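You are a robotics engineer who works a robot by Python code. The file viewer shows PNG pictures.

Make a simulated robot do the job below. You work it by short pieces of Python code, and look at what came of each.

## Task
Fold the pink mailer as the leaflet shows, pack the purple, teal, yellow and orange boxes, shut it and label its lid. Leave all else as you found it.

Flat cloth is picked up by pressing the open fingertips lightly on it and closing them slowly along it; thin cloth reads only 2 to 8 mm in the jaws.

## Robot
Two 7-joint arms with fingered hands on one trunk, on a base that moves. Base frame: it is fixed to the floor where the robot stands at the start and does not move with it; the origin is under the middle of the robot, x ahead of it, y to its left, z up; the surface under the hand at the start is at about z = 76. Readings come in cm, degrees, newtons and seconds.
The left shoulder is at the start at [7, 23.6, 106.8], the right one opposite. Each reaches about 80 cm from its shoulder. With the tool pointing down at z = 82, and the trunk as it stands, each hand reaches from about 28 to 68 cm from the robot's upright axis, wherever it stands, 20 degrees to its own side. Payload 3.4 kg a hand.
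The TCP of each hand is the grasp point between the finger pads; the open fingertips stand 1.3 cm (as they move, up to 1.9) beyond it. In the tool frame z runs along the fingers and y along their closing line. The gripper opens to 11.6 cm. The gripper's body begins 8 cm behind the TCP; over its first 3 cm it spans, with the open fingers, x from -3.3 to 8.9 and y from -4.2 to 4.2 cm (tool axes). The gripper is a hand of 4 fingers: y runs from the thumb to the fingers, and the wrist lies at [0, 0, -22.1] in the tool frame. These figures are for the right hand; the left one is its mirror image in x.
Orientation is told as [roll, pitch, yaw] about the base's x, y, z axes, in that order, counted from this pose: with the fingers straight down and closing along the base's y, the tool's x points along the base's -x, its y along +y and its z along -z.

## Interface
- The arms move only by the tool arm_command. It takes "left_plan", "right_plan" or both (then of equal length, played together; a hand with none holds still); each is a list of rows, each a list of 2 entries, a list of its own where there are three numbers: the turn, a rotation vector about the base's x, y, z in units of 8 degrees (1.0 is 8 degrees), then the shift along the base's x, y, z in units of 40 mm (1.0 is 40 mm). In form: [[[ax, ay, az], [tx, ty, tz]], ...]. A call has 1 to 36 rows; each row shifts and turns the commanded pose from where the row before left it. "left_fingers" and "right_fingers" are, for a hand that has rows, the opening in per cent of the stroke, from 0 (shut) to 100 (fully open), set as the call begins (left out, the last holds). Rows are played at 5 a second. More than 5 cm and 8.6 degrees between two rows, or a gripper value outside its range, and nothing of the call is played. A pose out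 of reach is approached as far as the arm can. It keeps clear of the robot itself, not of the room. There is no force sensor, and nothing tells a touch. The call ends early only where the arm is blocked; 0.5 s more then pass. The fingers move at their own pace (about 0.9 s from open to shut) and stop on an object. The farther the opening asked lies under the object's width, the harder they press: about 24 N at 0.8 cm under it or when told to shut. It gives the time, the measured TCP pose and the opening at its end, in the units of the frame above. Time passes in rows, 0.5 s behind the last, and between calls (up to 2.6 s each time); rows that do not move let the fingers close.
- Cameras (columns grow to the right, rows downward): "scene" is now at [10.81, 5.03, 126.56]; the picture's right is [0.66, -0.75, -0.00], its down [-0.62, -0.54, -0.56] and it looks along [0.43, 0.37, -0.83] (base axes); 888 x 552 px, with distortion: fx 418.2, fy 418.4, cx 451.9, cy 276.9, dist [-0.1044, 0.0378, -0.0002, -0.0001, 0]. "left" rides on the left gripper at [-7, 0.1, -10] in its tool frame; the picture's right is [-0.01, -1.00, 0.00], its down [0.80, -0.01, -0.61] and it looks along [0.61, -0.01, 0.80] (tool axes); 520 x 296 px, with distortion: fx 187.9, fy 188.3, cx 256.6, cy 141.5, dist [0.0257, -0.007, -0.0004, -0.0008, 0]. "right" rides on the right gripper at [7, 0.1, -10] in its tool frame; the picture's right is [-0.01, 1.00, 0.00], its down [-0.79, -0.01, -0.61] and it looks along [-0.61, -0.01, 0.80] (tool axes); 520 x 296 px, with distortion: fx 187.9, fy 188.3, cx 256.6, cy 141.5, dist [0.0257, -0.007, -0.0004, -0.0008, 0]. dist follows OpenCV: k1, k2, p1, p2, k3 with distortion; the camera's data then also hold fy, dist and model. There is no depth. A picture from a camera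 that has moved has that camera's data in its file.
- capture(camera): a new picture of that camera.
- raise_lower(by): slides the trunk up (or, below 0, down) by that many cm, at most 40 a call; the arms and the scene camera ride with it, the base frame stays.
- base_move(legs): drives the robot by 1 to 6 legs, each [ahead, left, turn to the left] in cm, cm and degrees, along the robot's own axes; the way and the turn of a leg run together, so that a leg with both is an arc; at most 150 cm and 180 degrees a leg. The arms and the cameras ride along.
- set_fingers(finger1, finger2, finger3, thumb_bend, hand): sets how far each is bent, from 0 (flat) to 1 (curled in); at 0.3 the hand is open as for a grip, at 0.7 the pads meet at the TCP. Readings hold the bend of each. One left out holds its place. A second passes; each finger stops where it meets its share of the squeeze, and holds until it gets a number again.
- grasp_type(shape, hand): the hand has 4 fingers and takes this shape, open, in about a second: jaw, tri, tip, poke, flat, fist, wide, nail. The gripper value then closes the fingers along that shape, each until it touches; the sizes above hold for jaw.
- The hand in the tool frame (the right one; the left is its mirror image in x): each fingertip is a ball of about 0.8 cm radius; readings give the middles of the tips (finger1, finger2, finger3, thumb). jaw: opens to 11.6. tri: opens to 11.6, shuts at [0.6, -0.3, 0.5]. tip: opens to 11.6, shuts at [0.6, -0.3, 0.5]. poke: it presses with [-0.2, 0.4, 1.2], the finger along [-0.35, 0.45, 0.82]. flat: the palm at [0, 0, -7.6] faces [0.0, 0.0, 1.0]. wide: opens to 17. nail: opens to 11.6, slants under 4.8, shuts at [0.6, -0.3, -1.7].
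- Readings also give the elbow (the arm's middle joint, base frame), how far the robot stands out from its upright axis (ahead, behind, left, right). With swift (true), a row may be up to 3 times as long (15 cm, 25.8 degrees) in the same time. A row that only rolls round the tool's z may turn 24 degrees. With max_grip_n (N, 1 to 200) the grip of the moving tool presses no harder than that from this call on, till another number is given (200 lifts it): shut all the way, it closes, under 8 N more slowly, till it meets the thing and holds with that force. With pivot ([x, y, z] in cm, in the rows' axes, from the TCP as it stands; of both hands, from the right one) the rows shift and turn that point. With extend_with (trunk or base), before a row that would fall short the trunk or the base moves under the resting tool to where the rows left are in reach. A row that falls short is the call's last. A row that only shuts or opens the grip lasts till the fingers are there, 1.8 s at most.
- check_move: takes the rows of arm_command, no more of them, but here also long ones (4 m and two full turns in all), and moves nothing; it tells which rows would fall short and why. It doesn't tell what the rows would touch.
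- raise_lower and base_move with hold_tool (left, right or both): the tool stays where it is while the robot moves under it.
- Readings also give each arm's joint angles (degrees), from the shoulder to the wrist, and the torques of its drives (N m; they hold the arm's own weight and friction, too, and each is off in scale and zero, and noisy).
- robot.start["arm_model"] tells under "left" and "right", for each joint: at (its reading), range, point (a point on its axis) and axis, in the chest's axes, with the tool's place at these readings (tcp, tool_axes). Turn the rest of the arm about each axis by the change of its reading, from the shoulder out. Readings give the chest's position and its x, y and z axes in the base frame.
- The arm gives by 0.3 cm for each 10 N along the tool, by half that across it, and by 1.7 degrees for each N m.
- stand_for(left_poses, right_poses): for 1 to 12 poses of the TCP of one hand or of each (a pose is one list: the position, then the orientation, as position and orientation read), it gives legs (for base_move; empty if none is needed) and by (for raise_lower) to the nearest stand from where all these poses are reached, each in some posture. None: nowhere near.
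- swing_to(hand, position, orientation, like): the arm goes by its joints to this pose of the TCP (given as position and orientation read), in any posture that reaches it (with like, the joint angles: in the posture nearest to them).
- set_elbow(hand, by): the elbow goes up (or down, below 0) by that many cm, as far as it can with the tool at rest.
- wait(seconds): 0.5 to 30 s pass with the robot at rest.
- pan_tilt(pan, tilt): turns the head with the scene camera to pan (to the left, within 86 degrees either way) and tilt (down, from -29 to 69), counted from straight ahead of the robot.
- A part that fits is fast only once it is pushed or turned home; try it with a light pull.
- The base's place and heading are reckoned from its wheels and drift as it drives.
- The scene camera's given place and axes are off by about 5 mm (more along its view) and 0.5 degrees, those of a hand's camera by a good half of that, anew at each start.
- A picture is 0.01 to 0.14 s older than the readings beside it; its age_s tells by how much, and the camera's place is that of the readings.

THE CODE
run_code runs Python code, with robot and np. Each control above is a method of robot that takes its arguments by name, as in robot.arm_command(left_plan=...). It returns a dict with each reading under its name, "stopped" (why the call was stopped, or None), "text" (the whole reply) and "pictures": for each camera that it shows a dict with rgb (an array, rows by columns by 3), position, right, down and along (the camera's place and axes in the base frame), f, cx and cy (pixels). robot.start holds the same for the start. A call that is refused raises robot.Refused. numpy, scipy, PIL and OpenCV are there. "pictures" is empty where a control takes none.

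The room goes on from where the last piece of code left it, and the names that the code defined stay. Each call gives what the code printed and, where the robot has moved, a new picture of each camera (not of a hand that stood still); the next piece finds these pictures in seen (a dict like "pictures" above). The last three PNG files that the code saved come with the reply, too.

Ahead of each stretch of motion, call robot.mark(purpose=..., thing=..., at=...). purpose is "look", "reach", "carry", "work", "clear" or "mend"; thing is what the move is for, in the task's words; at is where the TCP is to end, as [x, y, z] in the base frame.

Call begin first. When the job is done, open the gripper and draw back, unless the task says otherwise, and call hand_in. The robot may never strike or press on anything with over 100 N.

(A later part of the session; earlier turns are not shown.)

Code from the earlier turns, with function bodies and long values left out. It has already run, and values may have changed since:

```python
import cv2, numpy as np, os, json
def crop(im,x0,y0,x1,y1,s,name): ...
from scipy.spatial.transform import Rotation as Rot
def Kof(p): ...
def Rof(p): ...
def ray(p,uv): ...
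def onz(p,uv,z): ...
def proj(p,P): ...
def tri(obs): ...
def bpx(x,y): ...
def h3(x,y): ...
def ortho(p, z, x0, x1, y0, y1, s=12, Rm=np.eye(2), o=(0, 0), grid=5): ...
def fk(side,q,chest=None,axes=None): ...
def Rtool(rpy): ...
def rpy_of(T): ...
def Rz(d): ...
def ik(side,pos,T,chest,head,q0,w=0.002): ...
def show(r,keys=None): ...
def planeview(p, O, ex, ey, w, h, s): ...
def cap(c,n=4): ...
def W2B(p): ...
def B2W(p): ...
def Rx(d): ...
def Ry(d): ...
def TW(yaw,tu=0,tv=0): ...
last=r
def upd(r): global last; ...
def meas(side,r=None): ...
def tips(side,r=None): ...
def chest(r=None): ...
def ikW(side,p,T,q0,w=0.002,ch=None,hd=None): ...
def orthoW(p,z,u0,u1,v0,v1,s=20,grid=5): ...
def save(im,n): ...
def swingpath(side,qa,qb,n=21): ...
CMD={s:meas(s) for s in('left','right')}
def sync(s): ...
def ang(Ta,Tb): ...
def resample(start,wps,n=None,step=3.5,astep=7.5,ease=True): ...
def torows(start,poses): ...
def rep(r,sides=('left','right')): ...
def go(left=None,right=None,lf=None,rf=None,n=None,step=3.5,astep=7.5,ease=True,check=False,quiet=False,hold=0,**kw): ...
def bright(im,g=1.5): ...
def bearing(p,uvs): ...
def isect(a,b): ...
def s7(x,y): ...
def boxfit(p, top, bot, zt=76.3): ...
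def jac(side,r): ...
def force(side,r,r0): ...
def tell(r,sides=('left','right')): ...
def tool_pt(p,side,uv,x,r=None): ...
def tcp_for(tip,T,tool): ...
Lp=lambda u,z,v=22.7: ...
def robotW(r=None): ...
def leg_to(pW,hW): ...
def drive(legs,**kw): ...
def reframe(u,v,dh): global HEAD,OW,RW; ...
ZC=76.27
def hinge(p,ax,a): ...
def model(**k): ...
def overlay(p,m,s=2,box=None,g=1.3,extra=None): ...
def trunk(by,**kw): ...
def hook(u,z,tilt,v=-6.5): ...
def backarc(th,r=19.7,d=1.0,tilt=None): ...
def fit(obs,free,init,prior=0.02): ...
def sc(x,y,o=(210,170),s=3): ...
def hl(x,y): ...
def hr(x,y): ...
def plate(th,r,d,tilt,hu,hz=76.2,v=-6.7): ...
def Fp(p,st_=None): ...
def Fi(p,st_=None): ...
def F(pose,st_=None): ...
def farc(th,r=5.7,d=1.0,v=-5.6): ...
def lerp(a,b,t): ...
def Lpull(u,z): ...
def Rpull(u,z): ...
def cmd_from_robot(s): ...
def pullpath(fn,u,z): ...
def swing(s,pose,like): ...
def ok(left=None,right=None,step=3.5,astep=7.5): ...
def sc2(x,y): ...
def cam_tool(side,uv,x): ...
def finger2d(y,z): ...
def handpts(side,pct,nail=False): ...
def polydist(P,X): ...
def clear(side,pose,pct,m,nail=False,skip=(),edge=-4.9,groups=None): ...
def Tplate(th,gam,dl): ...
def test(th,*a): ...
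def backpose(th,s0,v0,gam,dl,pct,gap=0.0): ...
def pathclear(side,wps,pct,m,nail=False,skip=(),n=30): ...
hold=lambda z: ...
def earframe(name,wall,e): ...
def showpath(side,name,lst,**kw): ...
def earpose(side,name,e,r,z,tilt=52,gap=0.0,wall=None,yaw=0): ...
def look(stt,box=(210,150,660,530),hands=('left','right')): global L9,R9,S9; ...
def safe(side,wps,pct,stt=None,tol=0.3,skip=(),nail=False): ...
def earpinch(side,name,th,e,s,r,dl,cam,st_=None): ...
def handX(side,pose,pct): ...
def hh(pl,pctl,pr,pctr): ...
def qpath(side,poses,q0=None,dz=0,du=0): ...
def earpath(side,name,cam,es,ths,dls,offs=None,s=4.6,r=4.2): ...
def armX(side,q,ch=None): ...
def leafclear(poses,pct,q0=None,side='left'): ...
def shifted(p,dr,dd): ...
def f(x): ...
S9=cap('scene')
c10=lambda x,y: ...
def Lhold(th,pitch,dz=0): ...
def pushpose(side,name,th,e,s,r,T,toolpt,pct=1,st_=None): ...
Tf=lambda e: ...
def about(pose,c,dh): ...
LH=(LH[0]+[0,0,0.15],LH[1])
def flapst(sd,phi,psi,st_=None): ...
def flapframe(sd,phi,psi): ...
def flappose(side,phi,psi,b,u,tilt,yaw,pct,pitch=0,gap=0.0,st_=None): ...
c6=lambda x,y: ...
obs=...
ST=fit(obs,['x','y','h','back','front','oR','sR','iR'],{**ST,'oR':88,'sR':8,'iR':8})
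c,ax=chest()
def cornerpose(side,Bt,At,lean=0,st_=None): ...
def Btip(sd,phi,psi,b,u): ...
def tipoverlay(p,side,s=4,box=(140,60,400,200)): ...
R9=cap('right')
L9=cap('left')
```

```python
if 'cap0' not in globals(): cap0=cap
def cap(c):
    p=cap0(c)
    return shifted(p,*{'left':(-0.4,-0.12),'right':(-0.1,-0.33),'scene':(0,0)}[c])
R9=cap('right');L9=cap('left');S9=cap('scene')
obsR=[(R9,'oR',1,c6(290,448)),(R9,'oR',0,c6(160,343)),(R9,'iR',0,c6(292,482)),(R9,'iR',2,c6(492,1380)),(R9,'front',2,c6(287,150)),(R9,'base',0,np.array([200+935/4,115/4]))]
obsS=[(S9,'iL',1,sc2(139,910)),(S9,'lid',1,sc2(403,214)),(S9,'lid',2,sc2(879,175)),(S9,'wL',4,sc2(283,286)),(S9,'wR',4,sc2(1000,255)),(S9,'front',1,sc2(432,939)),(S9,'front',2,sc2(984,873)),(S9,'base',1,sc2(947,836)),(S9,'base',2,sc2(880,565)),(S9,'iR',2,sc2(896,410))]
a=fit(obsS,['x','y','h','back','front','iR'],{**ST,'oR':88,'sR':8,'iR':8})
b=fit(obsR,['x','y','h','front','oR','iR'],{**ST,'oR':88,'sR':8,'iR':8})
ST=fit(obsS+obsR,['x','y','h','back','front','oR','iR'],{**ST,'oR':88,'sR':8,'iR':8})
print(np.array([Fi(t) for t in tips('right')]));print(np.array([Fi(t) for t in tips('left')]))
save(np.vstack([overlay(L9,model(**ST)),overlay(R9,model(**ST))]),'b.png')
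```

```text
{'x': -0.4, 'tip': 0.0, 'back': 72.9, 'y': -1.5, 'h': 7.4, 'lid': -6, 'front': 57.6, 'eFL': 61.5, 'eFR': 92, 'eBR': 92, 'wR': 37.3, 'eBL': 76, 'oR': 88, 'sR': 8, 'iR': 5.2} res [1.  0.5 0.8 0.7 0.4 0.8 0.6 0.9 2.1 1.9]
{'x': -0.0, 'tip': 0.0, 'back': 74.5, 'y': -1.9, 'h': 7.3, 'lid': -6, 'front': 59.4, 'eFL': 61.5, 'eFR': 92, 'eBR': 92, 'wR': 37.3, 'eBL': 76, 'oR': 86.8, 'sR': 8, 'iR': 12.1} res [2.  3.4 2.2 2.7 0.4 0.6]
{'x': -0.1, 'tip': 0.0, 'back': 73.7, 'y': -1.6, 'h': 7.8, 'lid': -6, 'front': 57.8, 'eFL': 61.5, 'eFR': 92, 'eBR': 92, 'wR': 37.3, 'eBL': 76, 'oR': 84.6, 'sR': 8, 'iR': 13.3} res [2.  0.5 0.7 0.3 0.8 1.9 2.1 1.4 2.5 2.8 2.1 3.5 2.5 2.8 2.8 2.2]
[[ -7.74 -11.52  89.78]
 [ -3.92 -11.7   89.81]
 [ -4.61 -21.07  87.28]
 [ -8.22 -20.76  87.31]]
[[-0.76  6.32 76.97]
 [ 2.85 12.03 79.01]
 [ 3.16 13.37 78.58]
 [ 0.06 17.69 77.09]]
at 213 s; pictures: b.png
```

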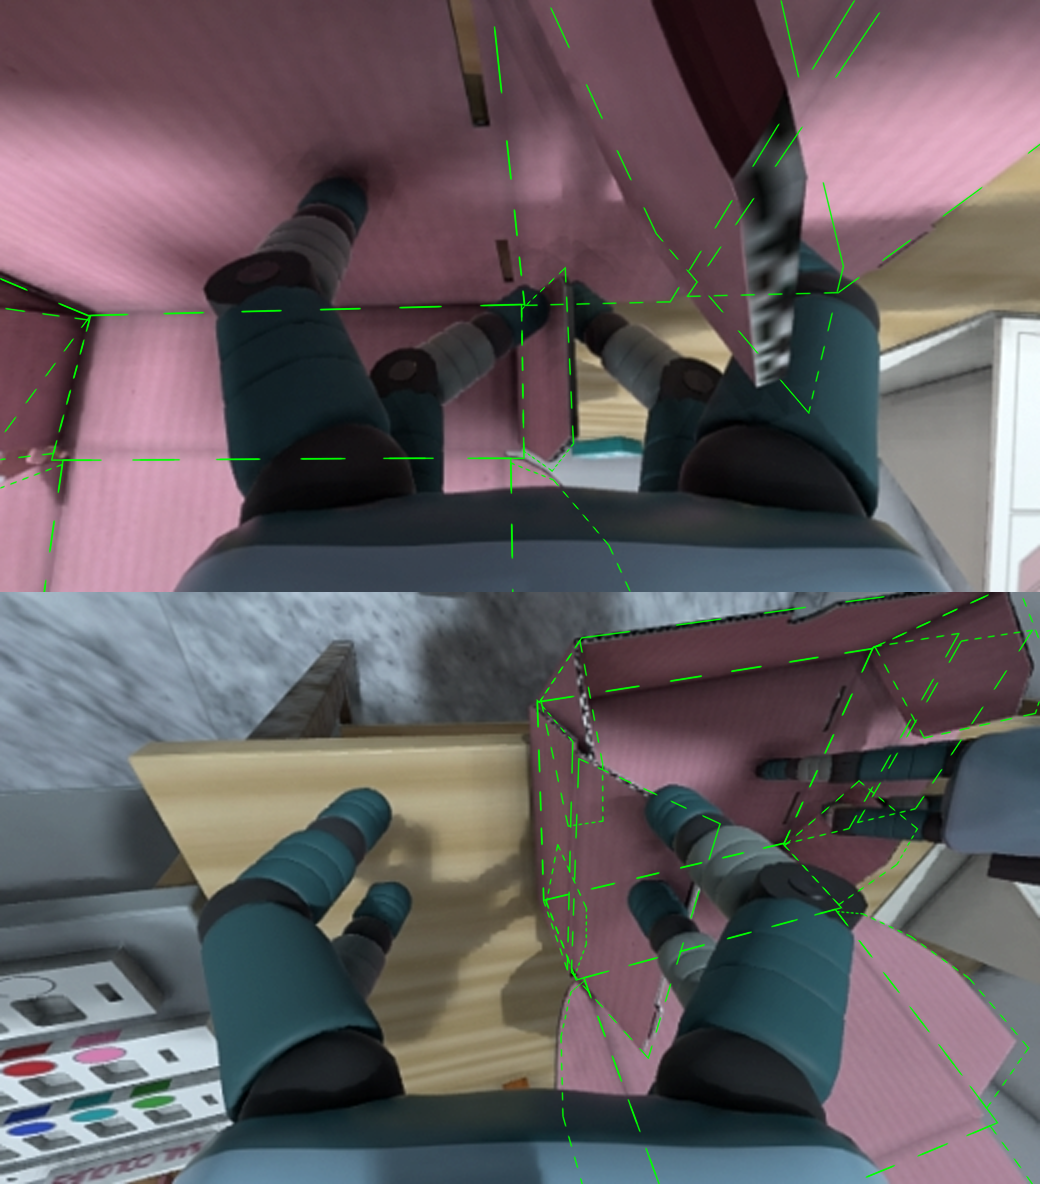

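```python
ST.update(y=-1.7,h=7.6)
def rollpose(psi,b,u,tilt,yaw,pct=70,phi=89):
    T=Rz(-yaw)@Rx(tilt)@TW(0);return F((tcp_for(Btip('R',phi,psi,b,u),T,[-1.9,0.8+5.8*pct/100,0.5]),T))
W1=[rollpose(30,5.7,-3.9,15,9),rollpose(45,5.5,-3.9,15,13),rollpose(60,5.3,-3.9,16,18)]
for w_,psi in zip(W1,(30,45,60)): print(w_[0].round(1),{k:v for k,v in clear('right',w_,70,model(**{**flapst('R',89,psi),'back':92})).items() if v[0]<1})
tl=tips('left');pl,Tl=meas('left');cft=(tl[0]+tl[3])/2
def Llevel(a,dz):
    Rr=Rot.from_rotvec(np.radians(a)*LH[1][:,1]*np.sign(LH[1][1,1])).as_matrix();off=LH[0]-pl
    return (cft+Rr@(pl-cft)+off+[0,0,dz],Rr@LH[1])
LV=[Llevel(11,-0.1),Llevel(22,-0.25)];print(LV[1][0],LV[1][1].round(2),LH[0])
robot.mark(purpose="work",thing="pink mailer, roll the right inner wall over",at=W2B(W1[-1][0]).tolist())
if ok(right=W1,left=LV):
    r=go(right=W1,n=6,quiet=True);tell(r)
look({**flapst('R',89,60)},box=(210,150,710,530))
```

```text
[ -4.7 -16.6  88.6] {'tip+': (-0.4, 'iR'), 'mid+': (0.3, 'iR')}
[ -5.2 -15.2  87.8] {'tip+': (-0.5, 'iR'), 'mid+': (0.3, 'iR')}
[ -5.7 -13.9  86.6] {'tip+': (-0.5, 'iR'), 'mid+': (0.4, 'iR')}
[-0.35 10.78 76.45] [[ 1.    0.04 -0.  ]
 [ 0.04 -1.    0.  ]
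 [-0.   -0.   -1.  ]] [-0.7  10.76 77.34]
left cmd [-0.7  10.76 77.34] at [-0.61 10.49 78.28] tips z [76.98 79.02 78.59 77.1 ] tool [[5.84, 0.72], [-0.13, -0.04], [-1.49, 0.42], [-5.55, 0.48]] F [-7.54 -1.18 -5.87]
right cmd [ -5.72 -13.94  86.57] at [ -5.96 -14.07  86.68] tips z [87.55 87.63 84.89 84.93] tool [[4.69, 0.45], [4.91, 0.42], [-4.82, 0.47], [-4.75, 0.45]] F [ 9.53  6.7  -8.85]
at 215 s; pictures: scene, right, a.png, b.png
```

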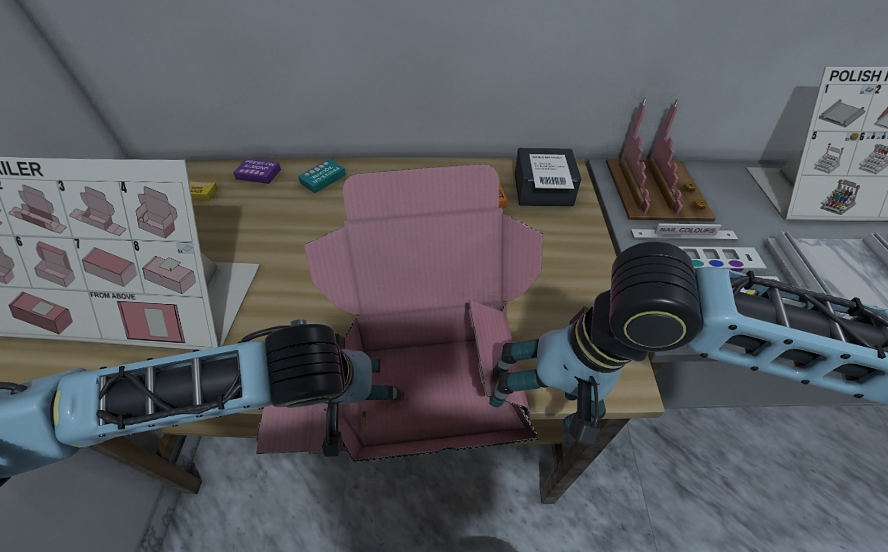

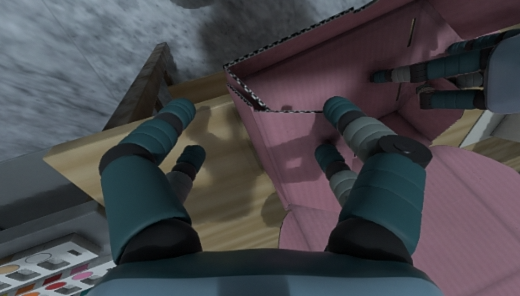

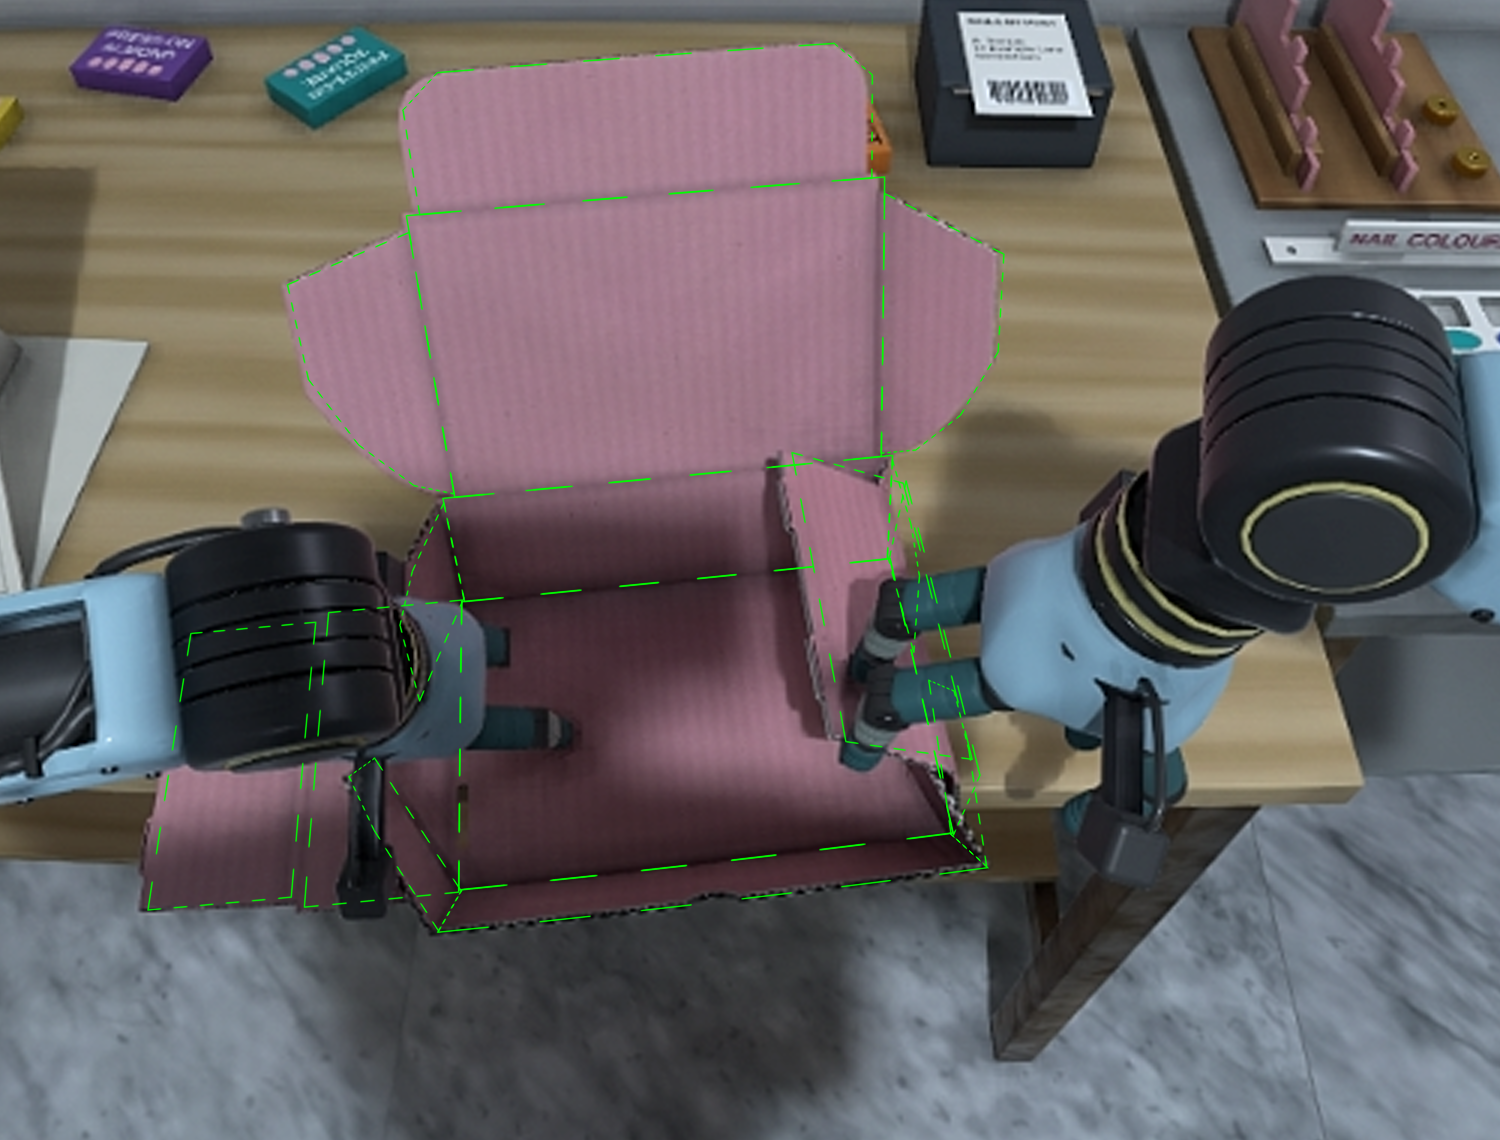

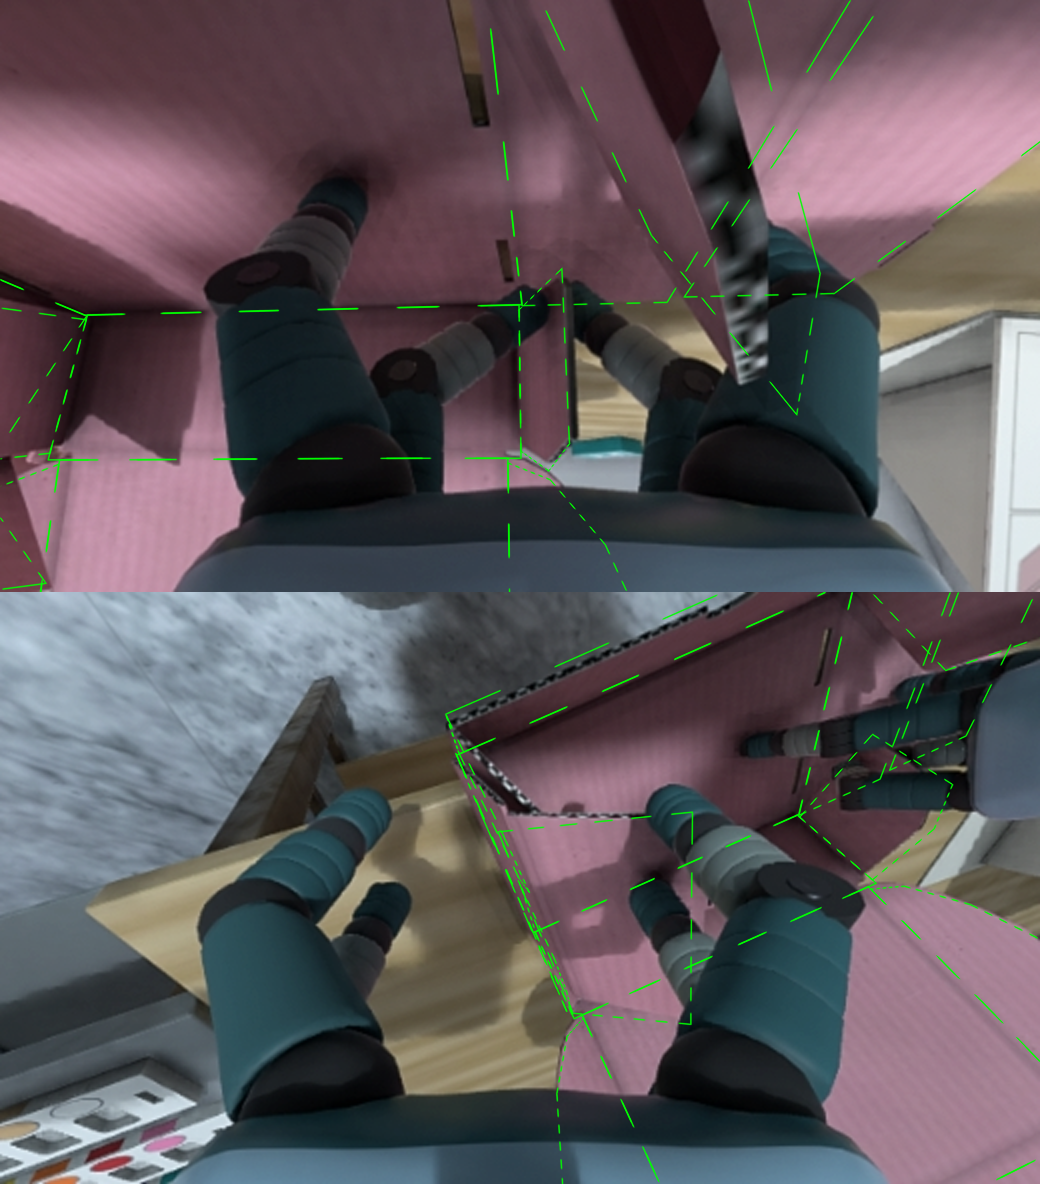

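```python
robot.mark(purpose="work",thing="pink mailer, bring the back wall upright",at=W2B(LV[1][0]).tolist())
r=go(left=LV,n=5,quiet=True);tell(r);print(np.array([Fi(t) for t in tips('left')]))
look({**flapst('R',93,55),'back':90},box=(210,150,710,530))
```

```text
left cmd [-0.35 10.78 76.45] at [-0.01 10.55 77.41] tips z [76.81 77.42 77.14 77.01] tool [[5.88, 0.64], [-0.17, 0.0], [-1.36, 0.26], [-5.57, 0.34]] F [-5.3  -2.25 -6.34]
right cmd [ -5.72 -13.94  86.57] at [ -5.95 -14.05  86.64] tips z [87.48 87.59 84.86 84.9 ] tool [[4.95, 0.54], [4.91, 0.42], [-4.82, 0.47], [-4.75, 0.45]] F [ 9.71  5.88 -6.66]
[[-0.66  6.42 76.81]
 [ 3.63 12.13 77.42]
 [ 3.7  13.32 77.14]
 [ 0.27 17.84 77.01]]
at 217 s; pictures: scene, left, a.png, b.png
```

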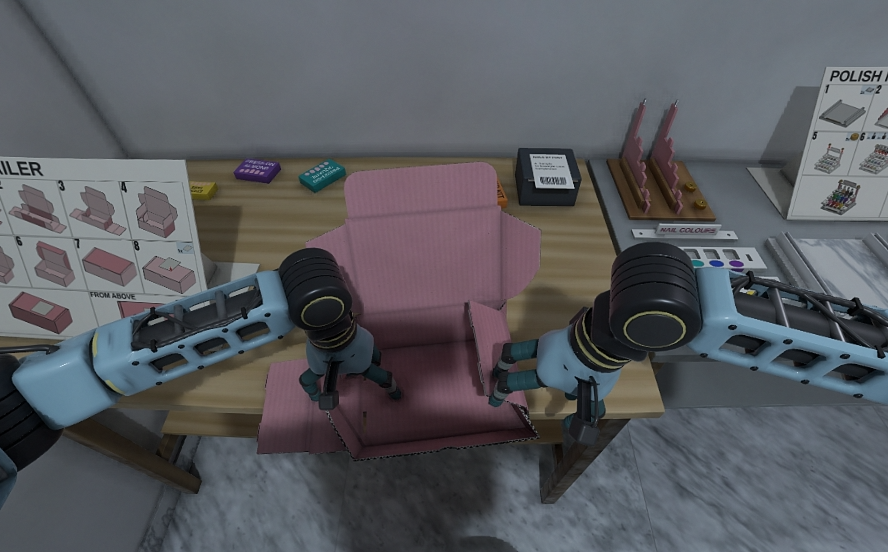

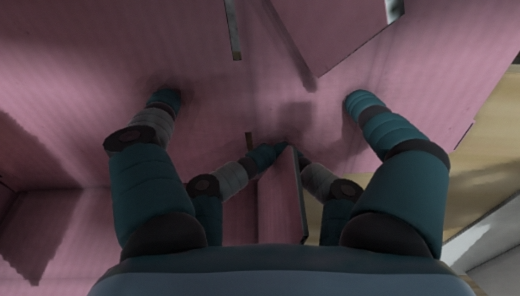

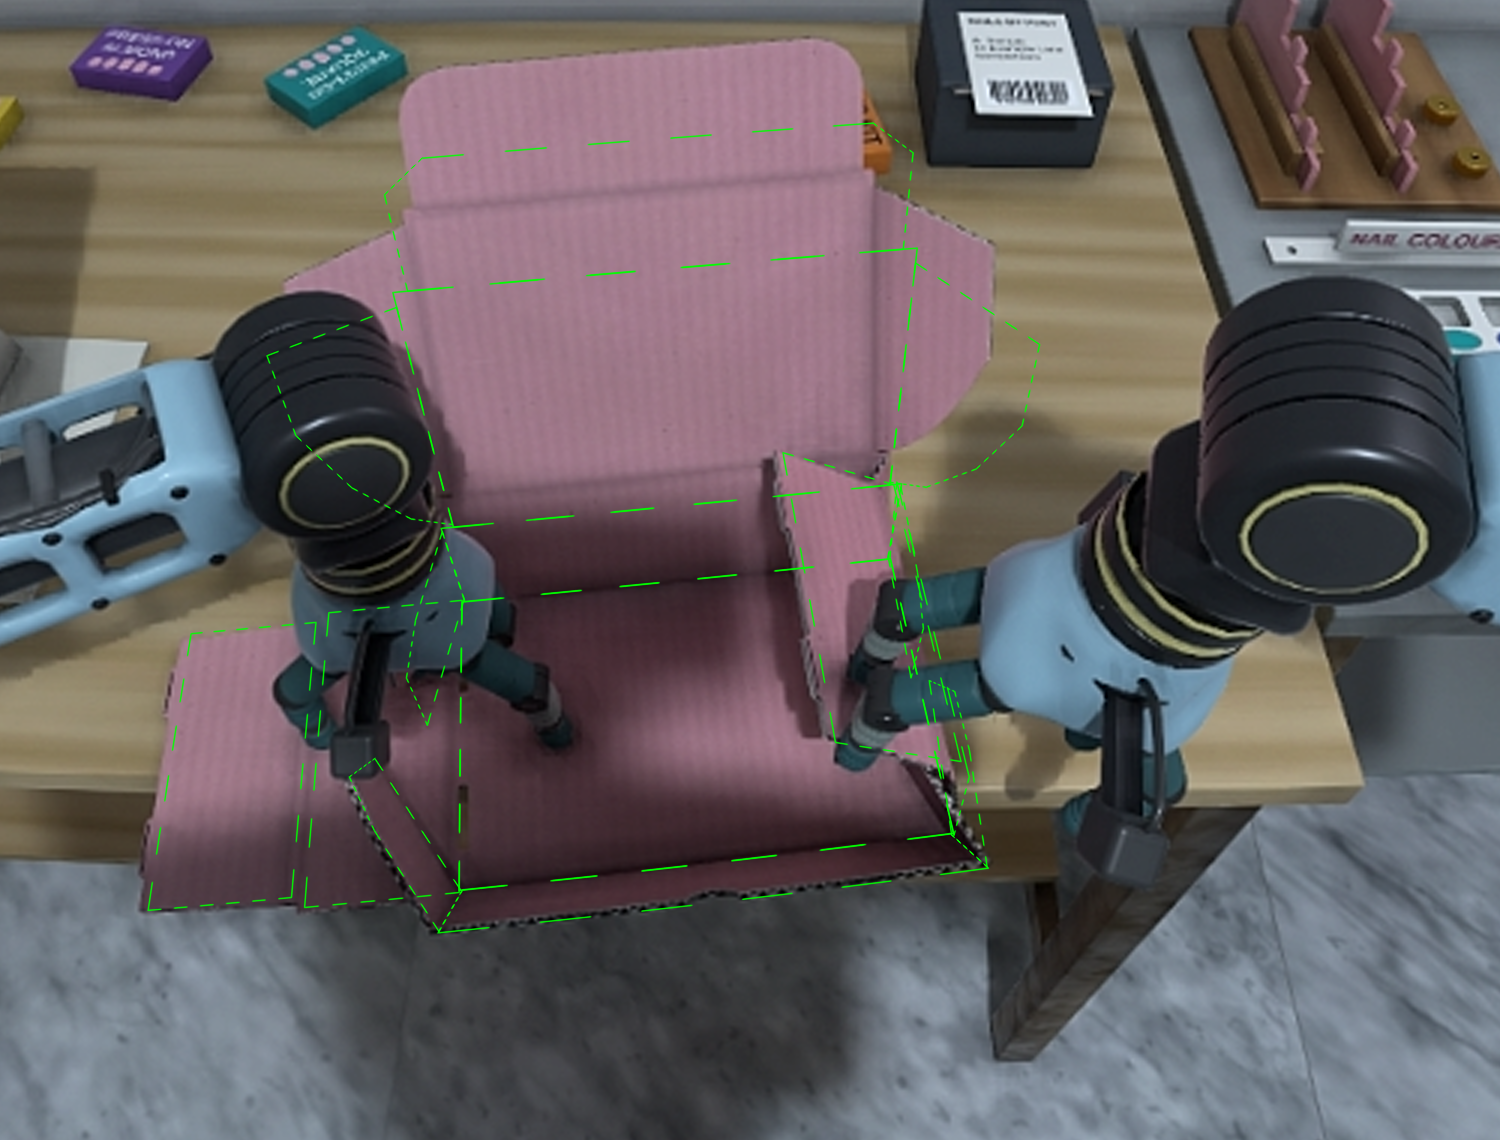

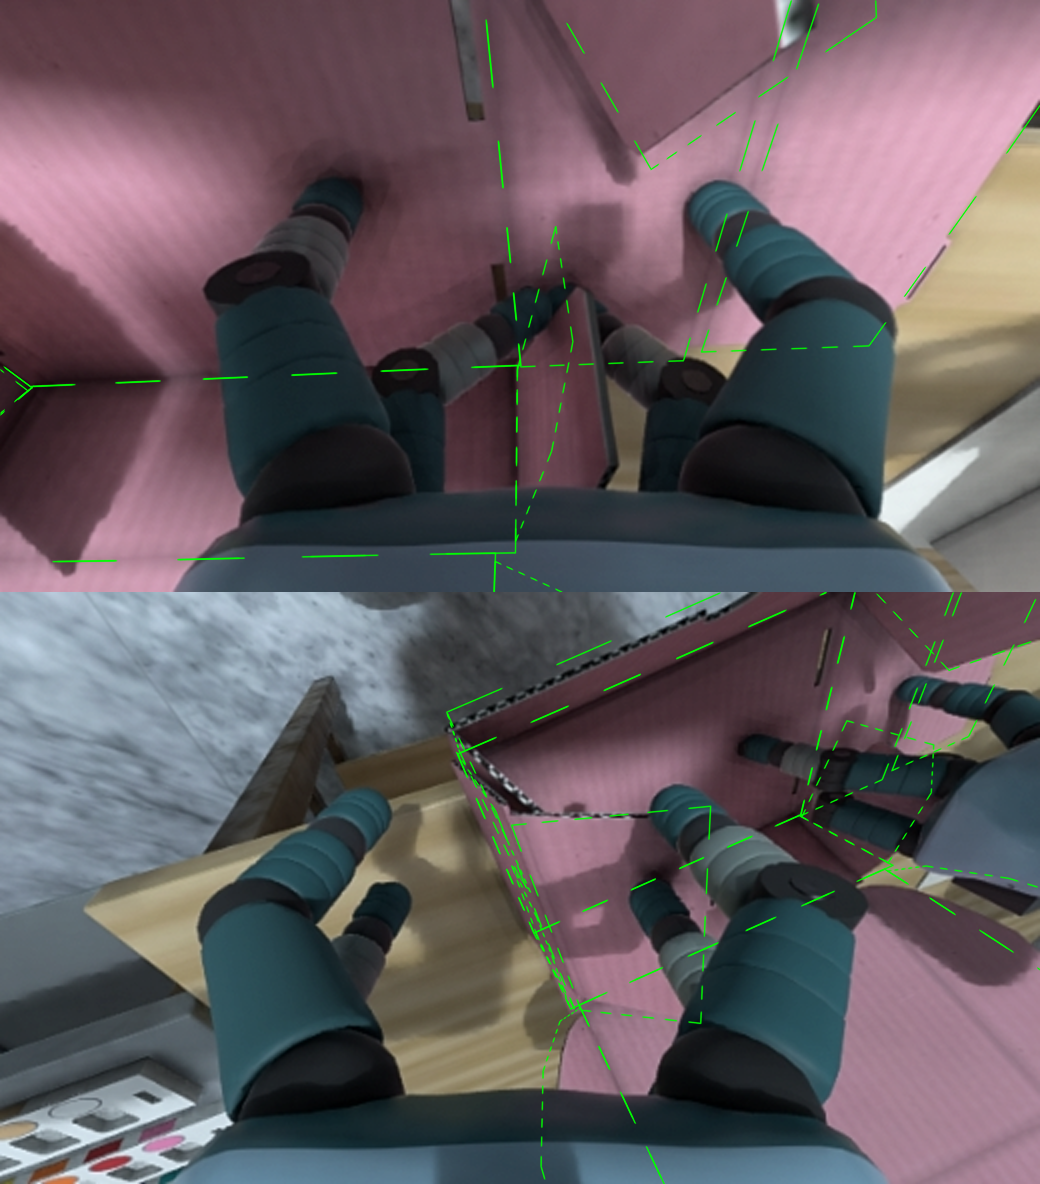

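```python
obs=[(S9,'iL',1,sc2(139,910)),(S9,'lid',1,sc2(404,211)),(S9,'lid',2,sc2(873,170)),(S9,'wL',4,sc2(284,281)),(S9,'wR',4,sc2(994,244)),(S9,'front',1,sc2(433,934)),(S9,'front',2,sc2(985,866)),(S9,'iR',2,sc2(778,452)),(S9,'iR',1,sc2(827,740)),(R9,'front',2,hr(447,728)),(R9,'iR',2,hr(702,1012))]
ST=fit(obs,['x','y','h','back','front','oR','iR'],{**ST,'oR':95,'sR':25,'iR':28})
tr=np.array([Fi(t) for t in tips('right')]);print(tr)
for psi,lean,zA in((66,10,4.2),(70,10,4.3),(70,14,4.1)):
    Bt=Btip('R',89.5,psi,5.2,0);uA=-10.1;vA=-12.9;Bt[0]=uA+(Bt[1]-vA)
    pose,pct=cornerpose('right',Bt,[uA,vA,ZC-0.1+zA],lean)
    stt={**flapst('R',89.5,psi),'eFR':100}
    fa=Fi(pose[0]+pose[1]@[1.9,-(0.8+5.8*pct/100),0.5]);fb=Fi(pose[0]+pose[1]@[1.9,(0.8+5.8*pct/100),0.5])
    print(psi,Bt.round(1),'pct %.0f'%pct,'tilt %.0f'%np.degrees(np.arccos(-pose[1][2,2])),'frontA',fa.round(1),'frontB',fb.round(1),{k:v for k,v in clear('right',pose,pct,model(**stt)).items() if v[0]<0.9},qpath('right',resample(CMD['right'],[pose],8,ease=False))[0][-1].round(),ok(right=[pose]))
```

```text
{'x': 0.1, 'tip': 0.0, 'back': 72.6, 'y': -1.6, 'h': 8.3, 'lid': -6, 'front': 57.7, 'eFL': 61.5, 'eFR': 92, 'eBR': 92, 'wR': 37.3, 'eBL': 76, 'oR': 92.4, 'sR': 25, 'iR': 35.9} res [2.7 1.1 0.6 0.4 0.4 1.9 2.4 1.7 0.3 2.7 1.2]
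[[ -8.07  -6.19  87.48]
 [ -4.45  -7.45  87.59]
 [ -7.39 -16.31  84.86]
 [-10.82 -15.13  84.9 ]]
66 [-4.2 -7.  86.9] pct 77 tilt 39 frontA [-13.  -10.5  80.9] frontB [-7.2 -4.7 87.4] {'tip+': (0.0, 'iR'), 'mid+': (0.5, 'iR'), 'tip-': (0.5, 'front')} [ 45.  70. -76. 141.  58. -44.  15.] True
70 [-4.  -6.8 86.6] pct 77 tilt 36 frontA [-13.  -10.5  81. ] frontB [-6.9 -4.4 87.1] {'tip+': (0.0, 'iR'), 'mid+': (0.7, 'iR'), 'tip-': (0.5, 'eFR')} [ 47.  68. -76. 140.  59. -49.  16.] True
70 [-4.  -6.8 86.6] pct 78 tilt 38 frontA [-13.1 -10.7  81. ] frontB [-7.  -4.6 87.3] {'tip+': (0.0, 'iR'), 'tip-': (0.5, 'front')} [ 47.  69. -75. 137.  68. -46.   8.] True
at 217 s; pictures: scene
```

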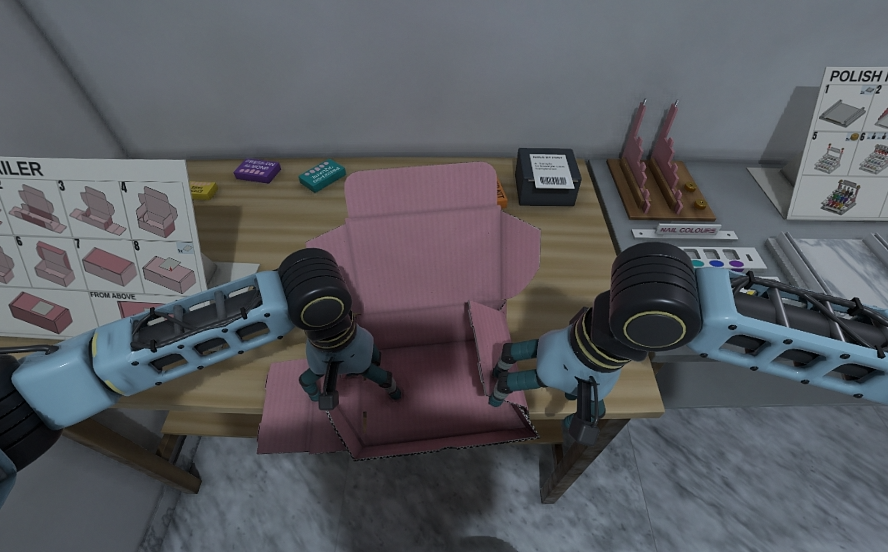

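```python
def cpose(side,Bt,yaw,zA,pct,lean,st_=None):
    "rear inner tip at Bt; the outer tips lie out and ahead by yaw, the rear one zA over the floor"
    sg=1 if side=='left' else -1;w=2*(0.8+5.8*pct/100);dz=Bt[2]-(ZC-0.1+zA);sp=np.sqrt(max(w*w-dz*dz,0.01))
    At=np.array(Bt)+[-sp*np.sin(np.radians(yaw)),sg*sp*np.cos(np.radians(yaw)),-dz]
    return cornerpose(side,Bt,At,lean,st_)[0]
def tipclear(side,pose,pct,m):
    y=0.8+5.8*pct/100;sg=1 if side=='right' else -1;out={}
    for nm,t in(('fB',[1.9*sg,y,0.5]),('rB',[-1.9*sg,y,0.5]),('rA',[-1.9*sg,-y,0.5]),('fA',[1.9*sg,-y,0.5])):
        X=(pose[0]+pose[1]@t)[None];d={n:float(polydist(P,X)[0]-0.92) for n,P in m.items()};n=min(d,key=d.get);out[nm]=(Fi(X[0]).round(1).tolist(),round(d[n],1),n)
    return out
B2=Btip('R',89.5,68,4.95,-4.6)
C1=cpose('right',B2+[0.1,-0.1,0.3],33,7.6,76,8);C2=cpose('right',B2,44,6.2,76,12);C3=cpose('right',B2,45,4.0,76,13)
stt={**flapst('R',89.5,68),'eFR':98}
for p in resample(CMD['right'],[C1,C2,C3],8,ease=False): print(tipclear('right',p,76,model(**stt)))
print(pathclear('right',[C1,C2,C3],76,model(**stt),skip=('iR',)),ok(right=[C1,C2,C3]),hh(meas('left'),80,C3,76))
print(qpath('right',resample(CMD['right'],[C1,C2,C3],8,ease=False))[0][-1].round())
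```

```text
{'fB': ([-7.7, -5.7, 87.5], 0.3, 'iR'), 'rB': ([-4.2, -7.1, 87.3], 0.7, 'iR'), 'rA': ([-8.2, -16.3, 84.3], 3.8, 'oR'), 'fA': ([-11.7, -14.8, 84.5], 3.3, 'front')}
{'fB': ([-7.7, -5.5, 87.5], 0.3, 'iR'), 'rB': ([-4.4, -7.2, 87.1], 0.5, 'iR'), 'rA': ([-9.2, -15.9, 84.0], 3.5, 'oR'), 'fA': ([-12.5, -14.2, 84.4], 2.9, 'front')}
{'fB': ([-7.7, -5.3, 87.4], 0.2, 'iR'), 'rB': ([-4.5, -7.2, 86.9], 0.3, 'iR'), 'rA': ([-10.0, -15.5, 83.7], 3.4, 'eFR'), 'fA': ([-13.2, -13.5, 84.2], 2.6, 'front')}
{'fB': ([-7.6, -5.0, 87.4], 0.1, 'iR'), 'rB': ([-4.5, -7.2, 86.8], 0.2, 'iR'), 'rA': ([-10.6, -14.8, 83.1], 2.6, 'eFR'), 'fA': ([-13.6, -12.7, 83.7], 2.2, 'front')}
{'fB': ([-7.5, -4.8, 87.4], 0.1, 'iR'), 'rB': ([-4.6, -7.1, 86.7], 0.1, 'iR'), 'rA': ([-11.1, -14.1, 82.5], 1.8, 'front'), 'fA': ([-14.0, -11.8, 83.2], 2.1, 'front')}
{'fB': ([-7.5, -4.8, 87.4], 0.1, 'iR'), 'rB': ([-4.6, -7.1, 86.6], 0.0, 'iR'), 'rA': ([-11.0, -13.7, 81.7], 1.3, 'eFR'), 'fA': ([-13.9, -11.4, 82.4], 1.7, 'front')}
{'fB': ([-7.5, -4.8, 87.3], 0.1, 'iR'), 'rB': ([-4.6, -7.1, 86.6], 0.0, 'iR'), 'rA': ([-10.7, -13.3, 80.9], 0.9, 'eFR'), 'fA': ([-13.7, -11.0, 81.6], 1.4, 'front')}
{'fB': ([-7.6, -4.9, 87.3], 0.0, 'iR'), 'rB': ([-4.6, -7.1, 86.6], 0.0, 'iR'), 'rA': ([-10.4, -12.9, 80.2], 0.5, 'eFR'), 'fA': ([-13.4, -10.7, 80.8], 1.4, 'front')}
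{'tip-': (0.5, 'eFR'), 'mid-': (1.0, 'eFR')} True 13.4
[ 46.  71. -76. 139.  64. -42.   9.]
at 217 s; pictures: scene
```

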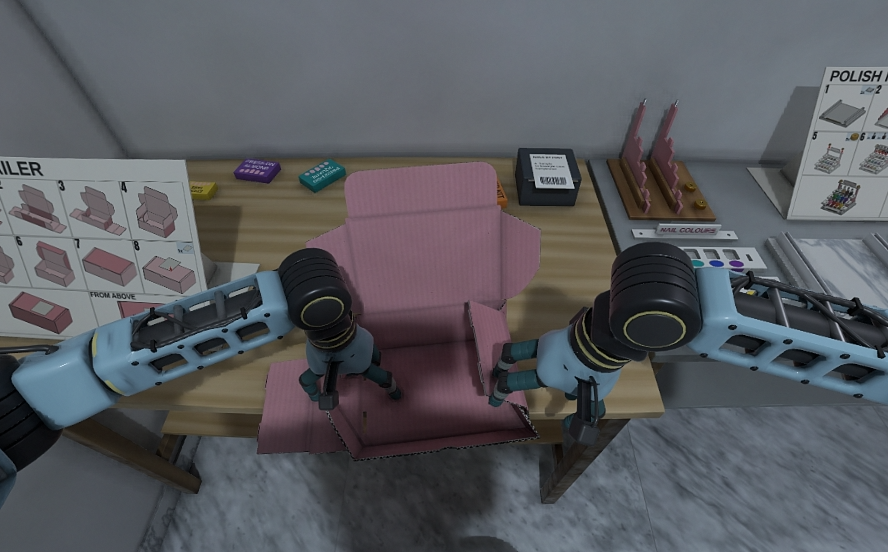

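```python
robot.mark(purpose="work",thing="pink mailer, take the front-right corner",at=W2B(C3[0]).tolist())
r=go(right=[C1,C2,C3],rf=76,n=8,quiet=True);tell(r);rep(r,['right']);print(np.array([Fi(t) for t in tips('right')]))
look(stt,box=(210,150,710,530))
```

```text
left cmd [-0.35 10.78 76.45] at [-0.33 10.72 77.54] tips z [76.95 77.53 77.36 76.88] tool [[5.99, 0.7], [-0.17, 0.0], [-1.25, 0.15], [-5.64, 0.57]] F [-1.63 -2.61 -3.75]
right cmd [ -7.59 -12.02  84.12] at [ -7.86 -12.16  84.41] tips z [87.81 87.01 80.46 81.19] tool [[5.39, 0.42], [5.3, 0.51], [-5.23, 0.43], [-5.14, 0.42]] F [ 10.17  10.27 -10.98]
right pos [ -7.86 -12.16  84.41] err [-0.26 -0.13  0.29] aerr 0.6 open 8.95 bend [0.38, 0.39, 0.4, 0.39] 
   q [44.2, 72.6, -75.2, 140.0, 64.1, -41.4, 8.1] tq [6.88, 3.17, 5.68, 1.36, -0.33, 1.38, 0.25] elbow [-25. -53. 107.]
[[ -7.85  -4.95  87.81]
 [ -4.84  -7.18  87.01]
 [-10.62 -13.07  80.46]
 [-13.56 -10.81  81.19]]
at 219 s; pictures: scene, right, a.png, b.png
```

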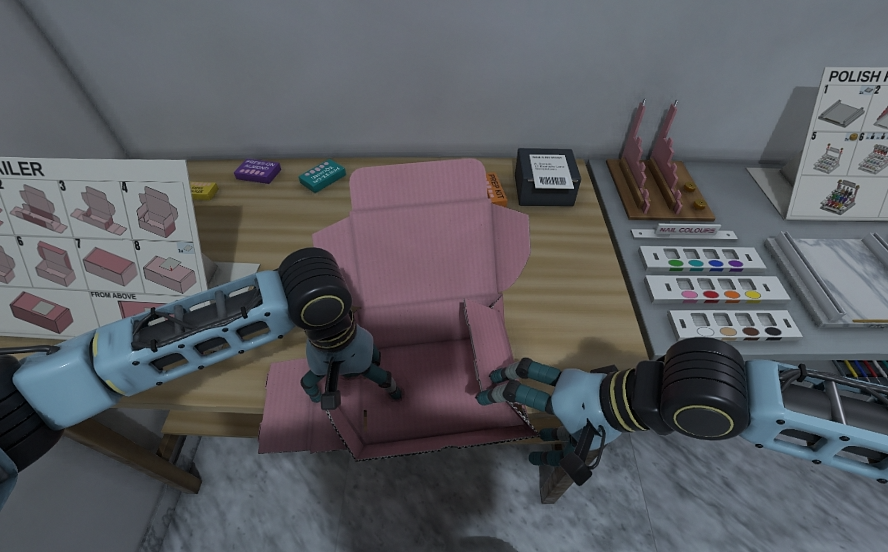

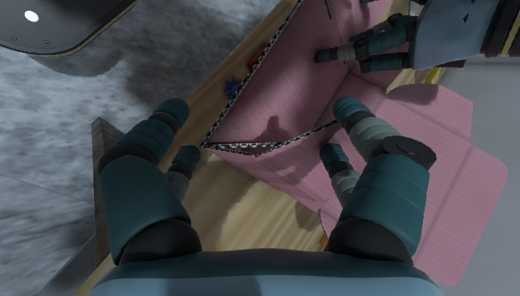

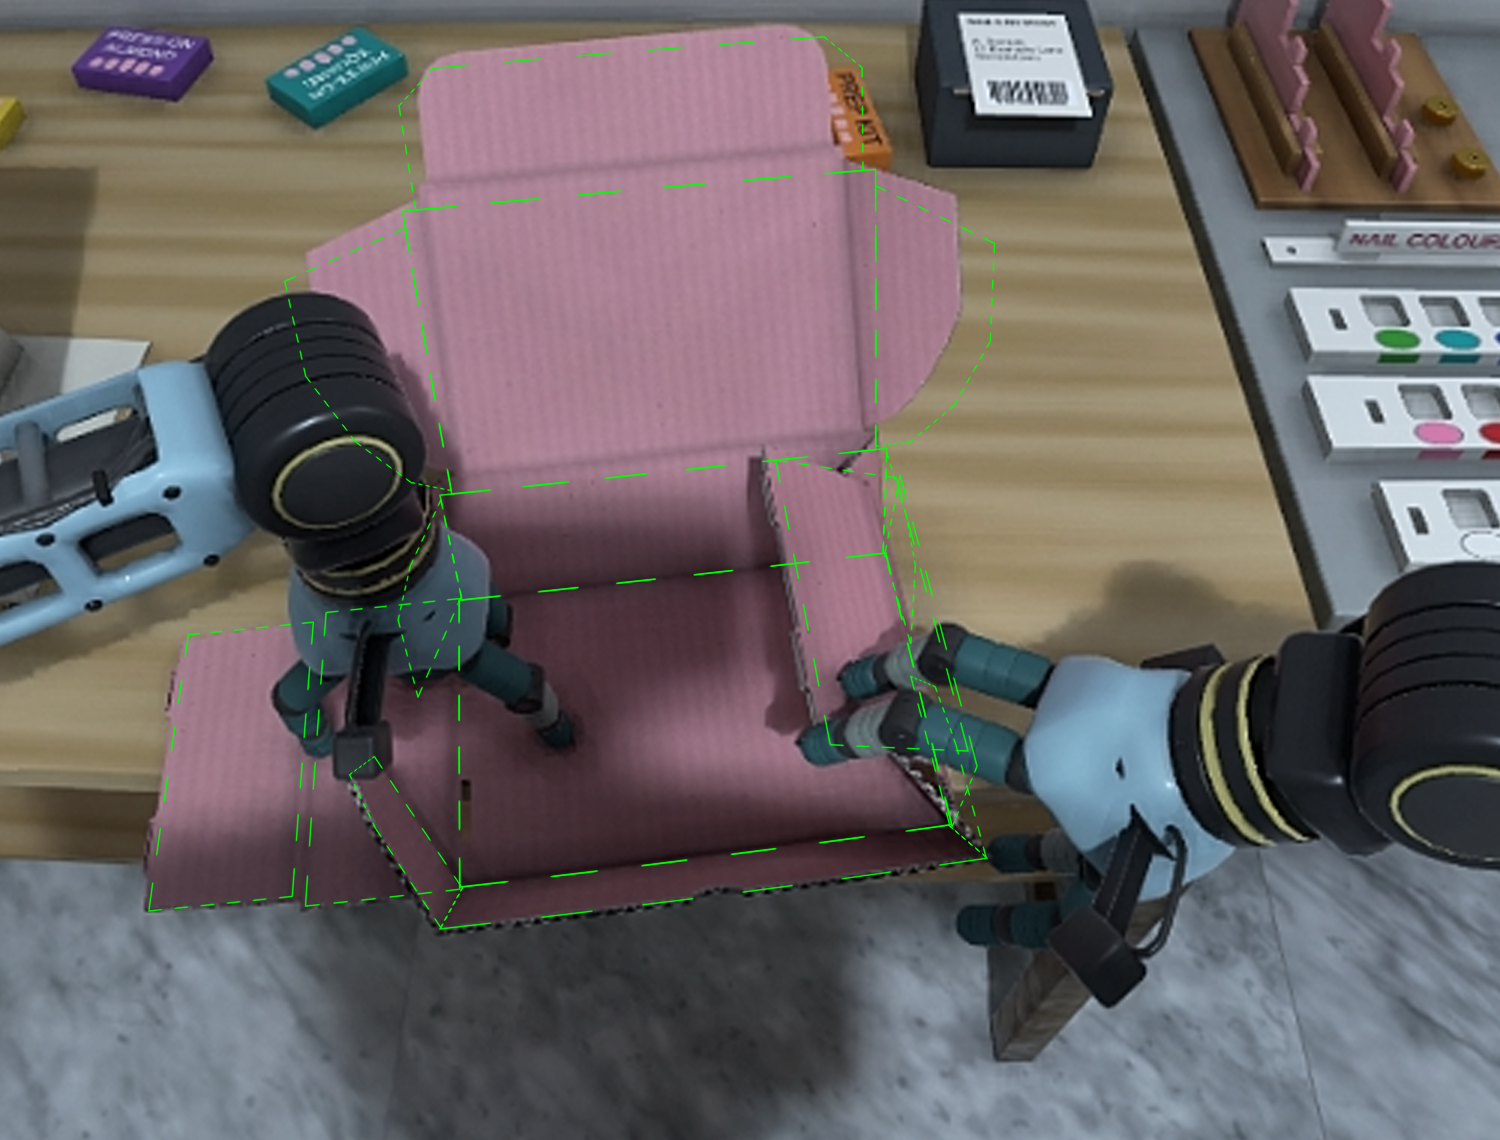

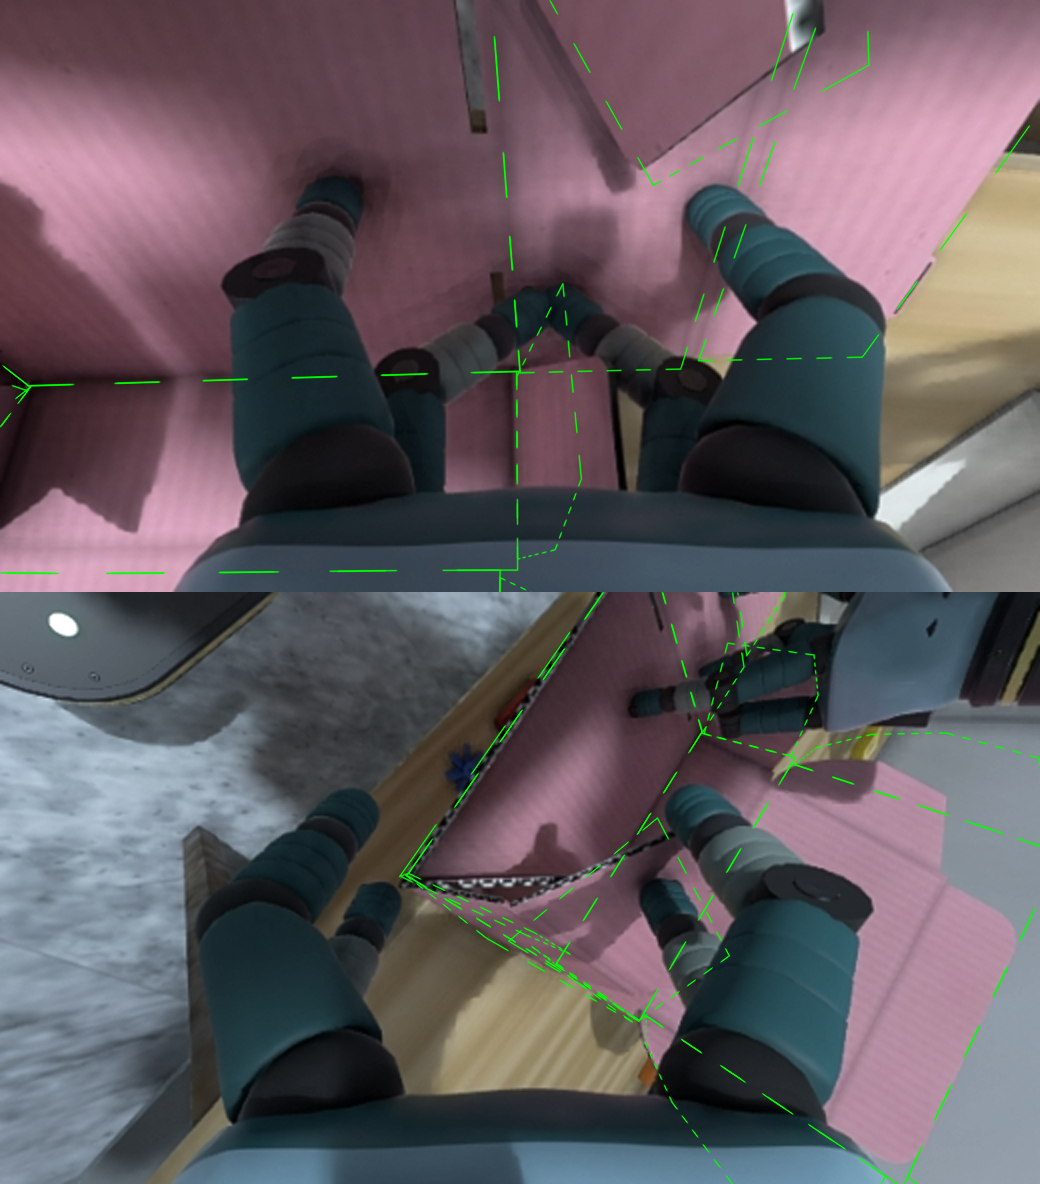

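```python
obs=[(S9,'iL',1,sc2(142,911)),(S9,'oL',1,sc2(299,909)),(S9,'lid',1,sc2(415,185)),(S9,'lid',2,sc2(839,145)),(S9,'wL',4,sc2(307,254)),(S9,'wR',4,sc2(956,197)),(S9,'front',1,sc2(438,933)),(S9,'front',2,sc2(987,858)),(S9,'iR',2,sc2(763,448)),(R9,'front',2,hr(402,882)),(R9,'oR',1,hr(516,903)),(S9,'eFL',2,sc2(347,775))]
ST=fit(obs,['x','y','h','back','front','oR','iR','eFL'],{**ST,'oR':100,'sR':25,'iR':25,'eBL':64})
def Lpose(pitch,z,u=0.0,v=11.8,yaw=0): return F((np.array([u,v,z]),TW(180+yaw,pitch)))
La=Lpose(-7,79.0,u=0.6);Lb=Lpose(-7,77.85);Lc=Lpose(-7,76.7)
print(CMD['left'][0],Lb[0],pathclear('left',[(CMD['left'][0]+[0,0,2.0],CMD['left'][1]),La,Lb],80,model(**ST),skip=('base','oL')),ok(left=[La,Lb,Lc]),hh(Lb,80,meas('right'),76))
```

```text
{'x': 0.2, 'tip': 0.0, 'back': 56.3, 'y': -1.5, 'h': 8.8, 'lid': -6, 'front': 57.2, 'eFL': 61.5, 'eFR': 92, 'eBR': 92, 'wR': 37.3, 'eBL': 64, 'oR': 102.1, 'sR': 25, 'iR': 15.2} res [1.8 1.8 0.5 1.1 1.3 1.3 1.1 1.2 1.9 2.1 3.1 0.4]
[-0.35 10.78 76.45] [-1.61 10.16 77.85] {'tip+': (-0.6, 'table'), 'mid+': (0.4, 'table'), 'tip-': (-0.6, 'table'), 'mid-': (0.4, 'table'), 'prox-': (-0.5, 'eBL'), 'body': (0.6, 'eBL')} True 12.9
at 219 s; pictures: scene
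```

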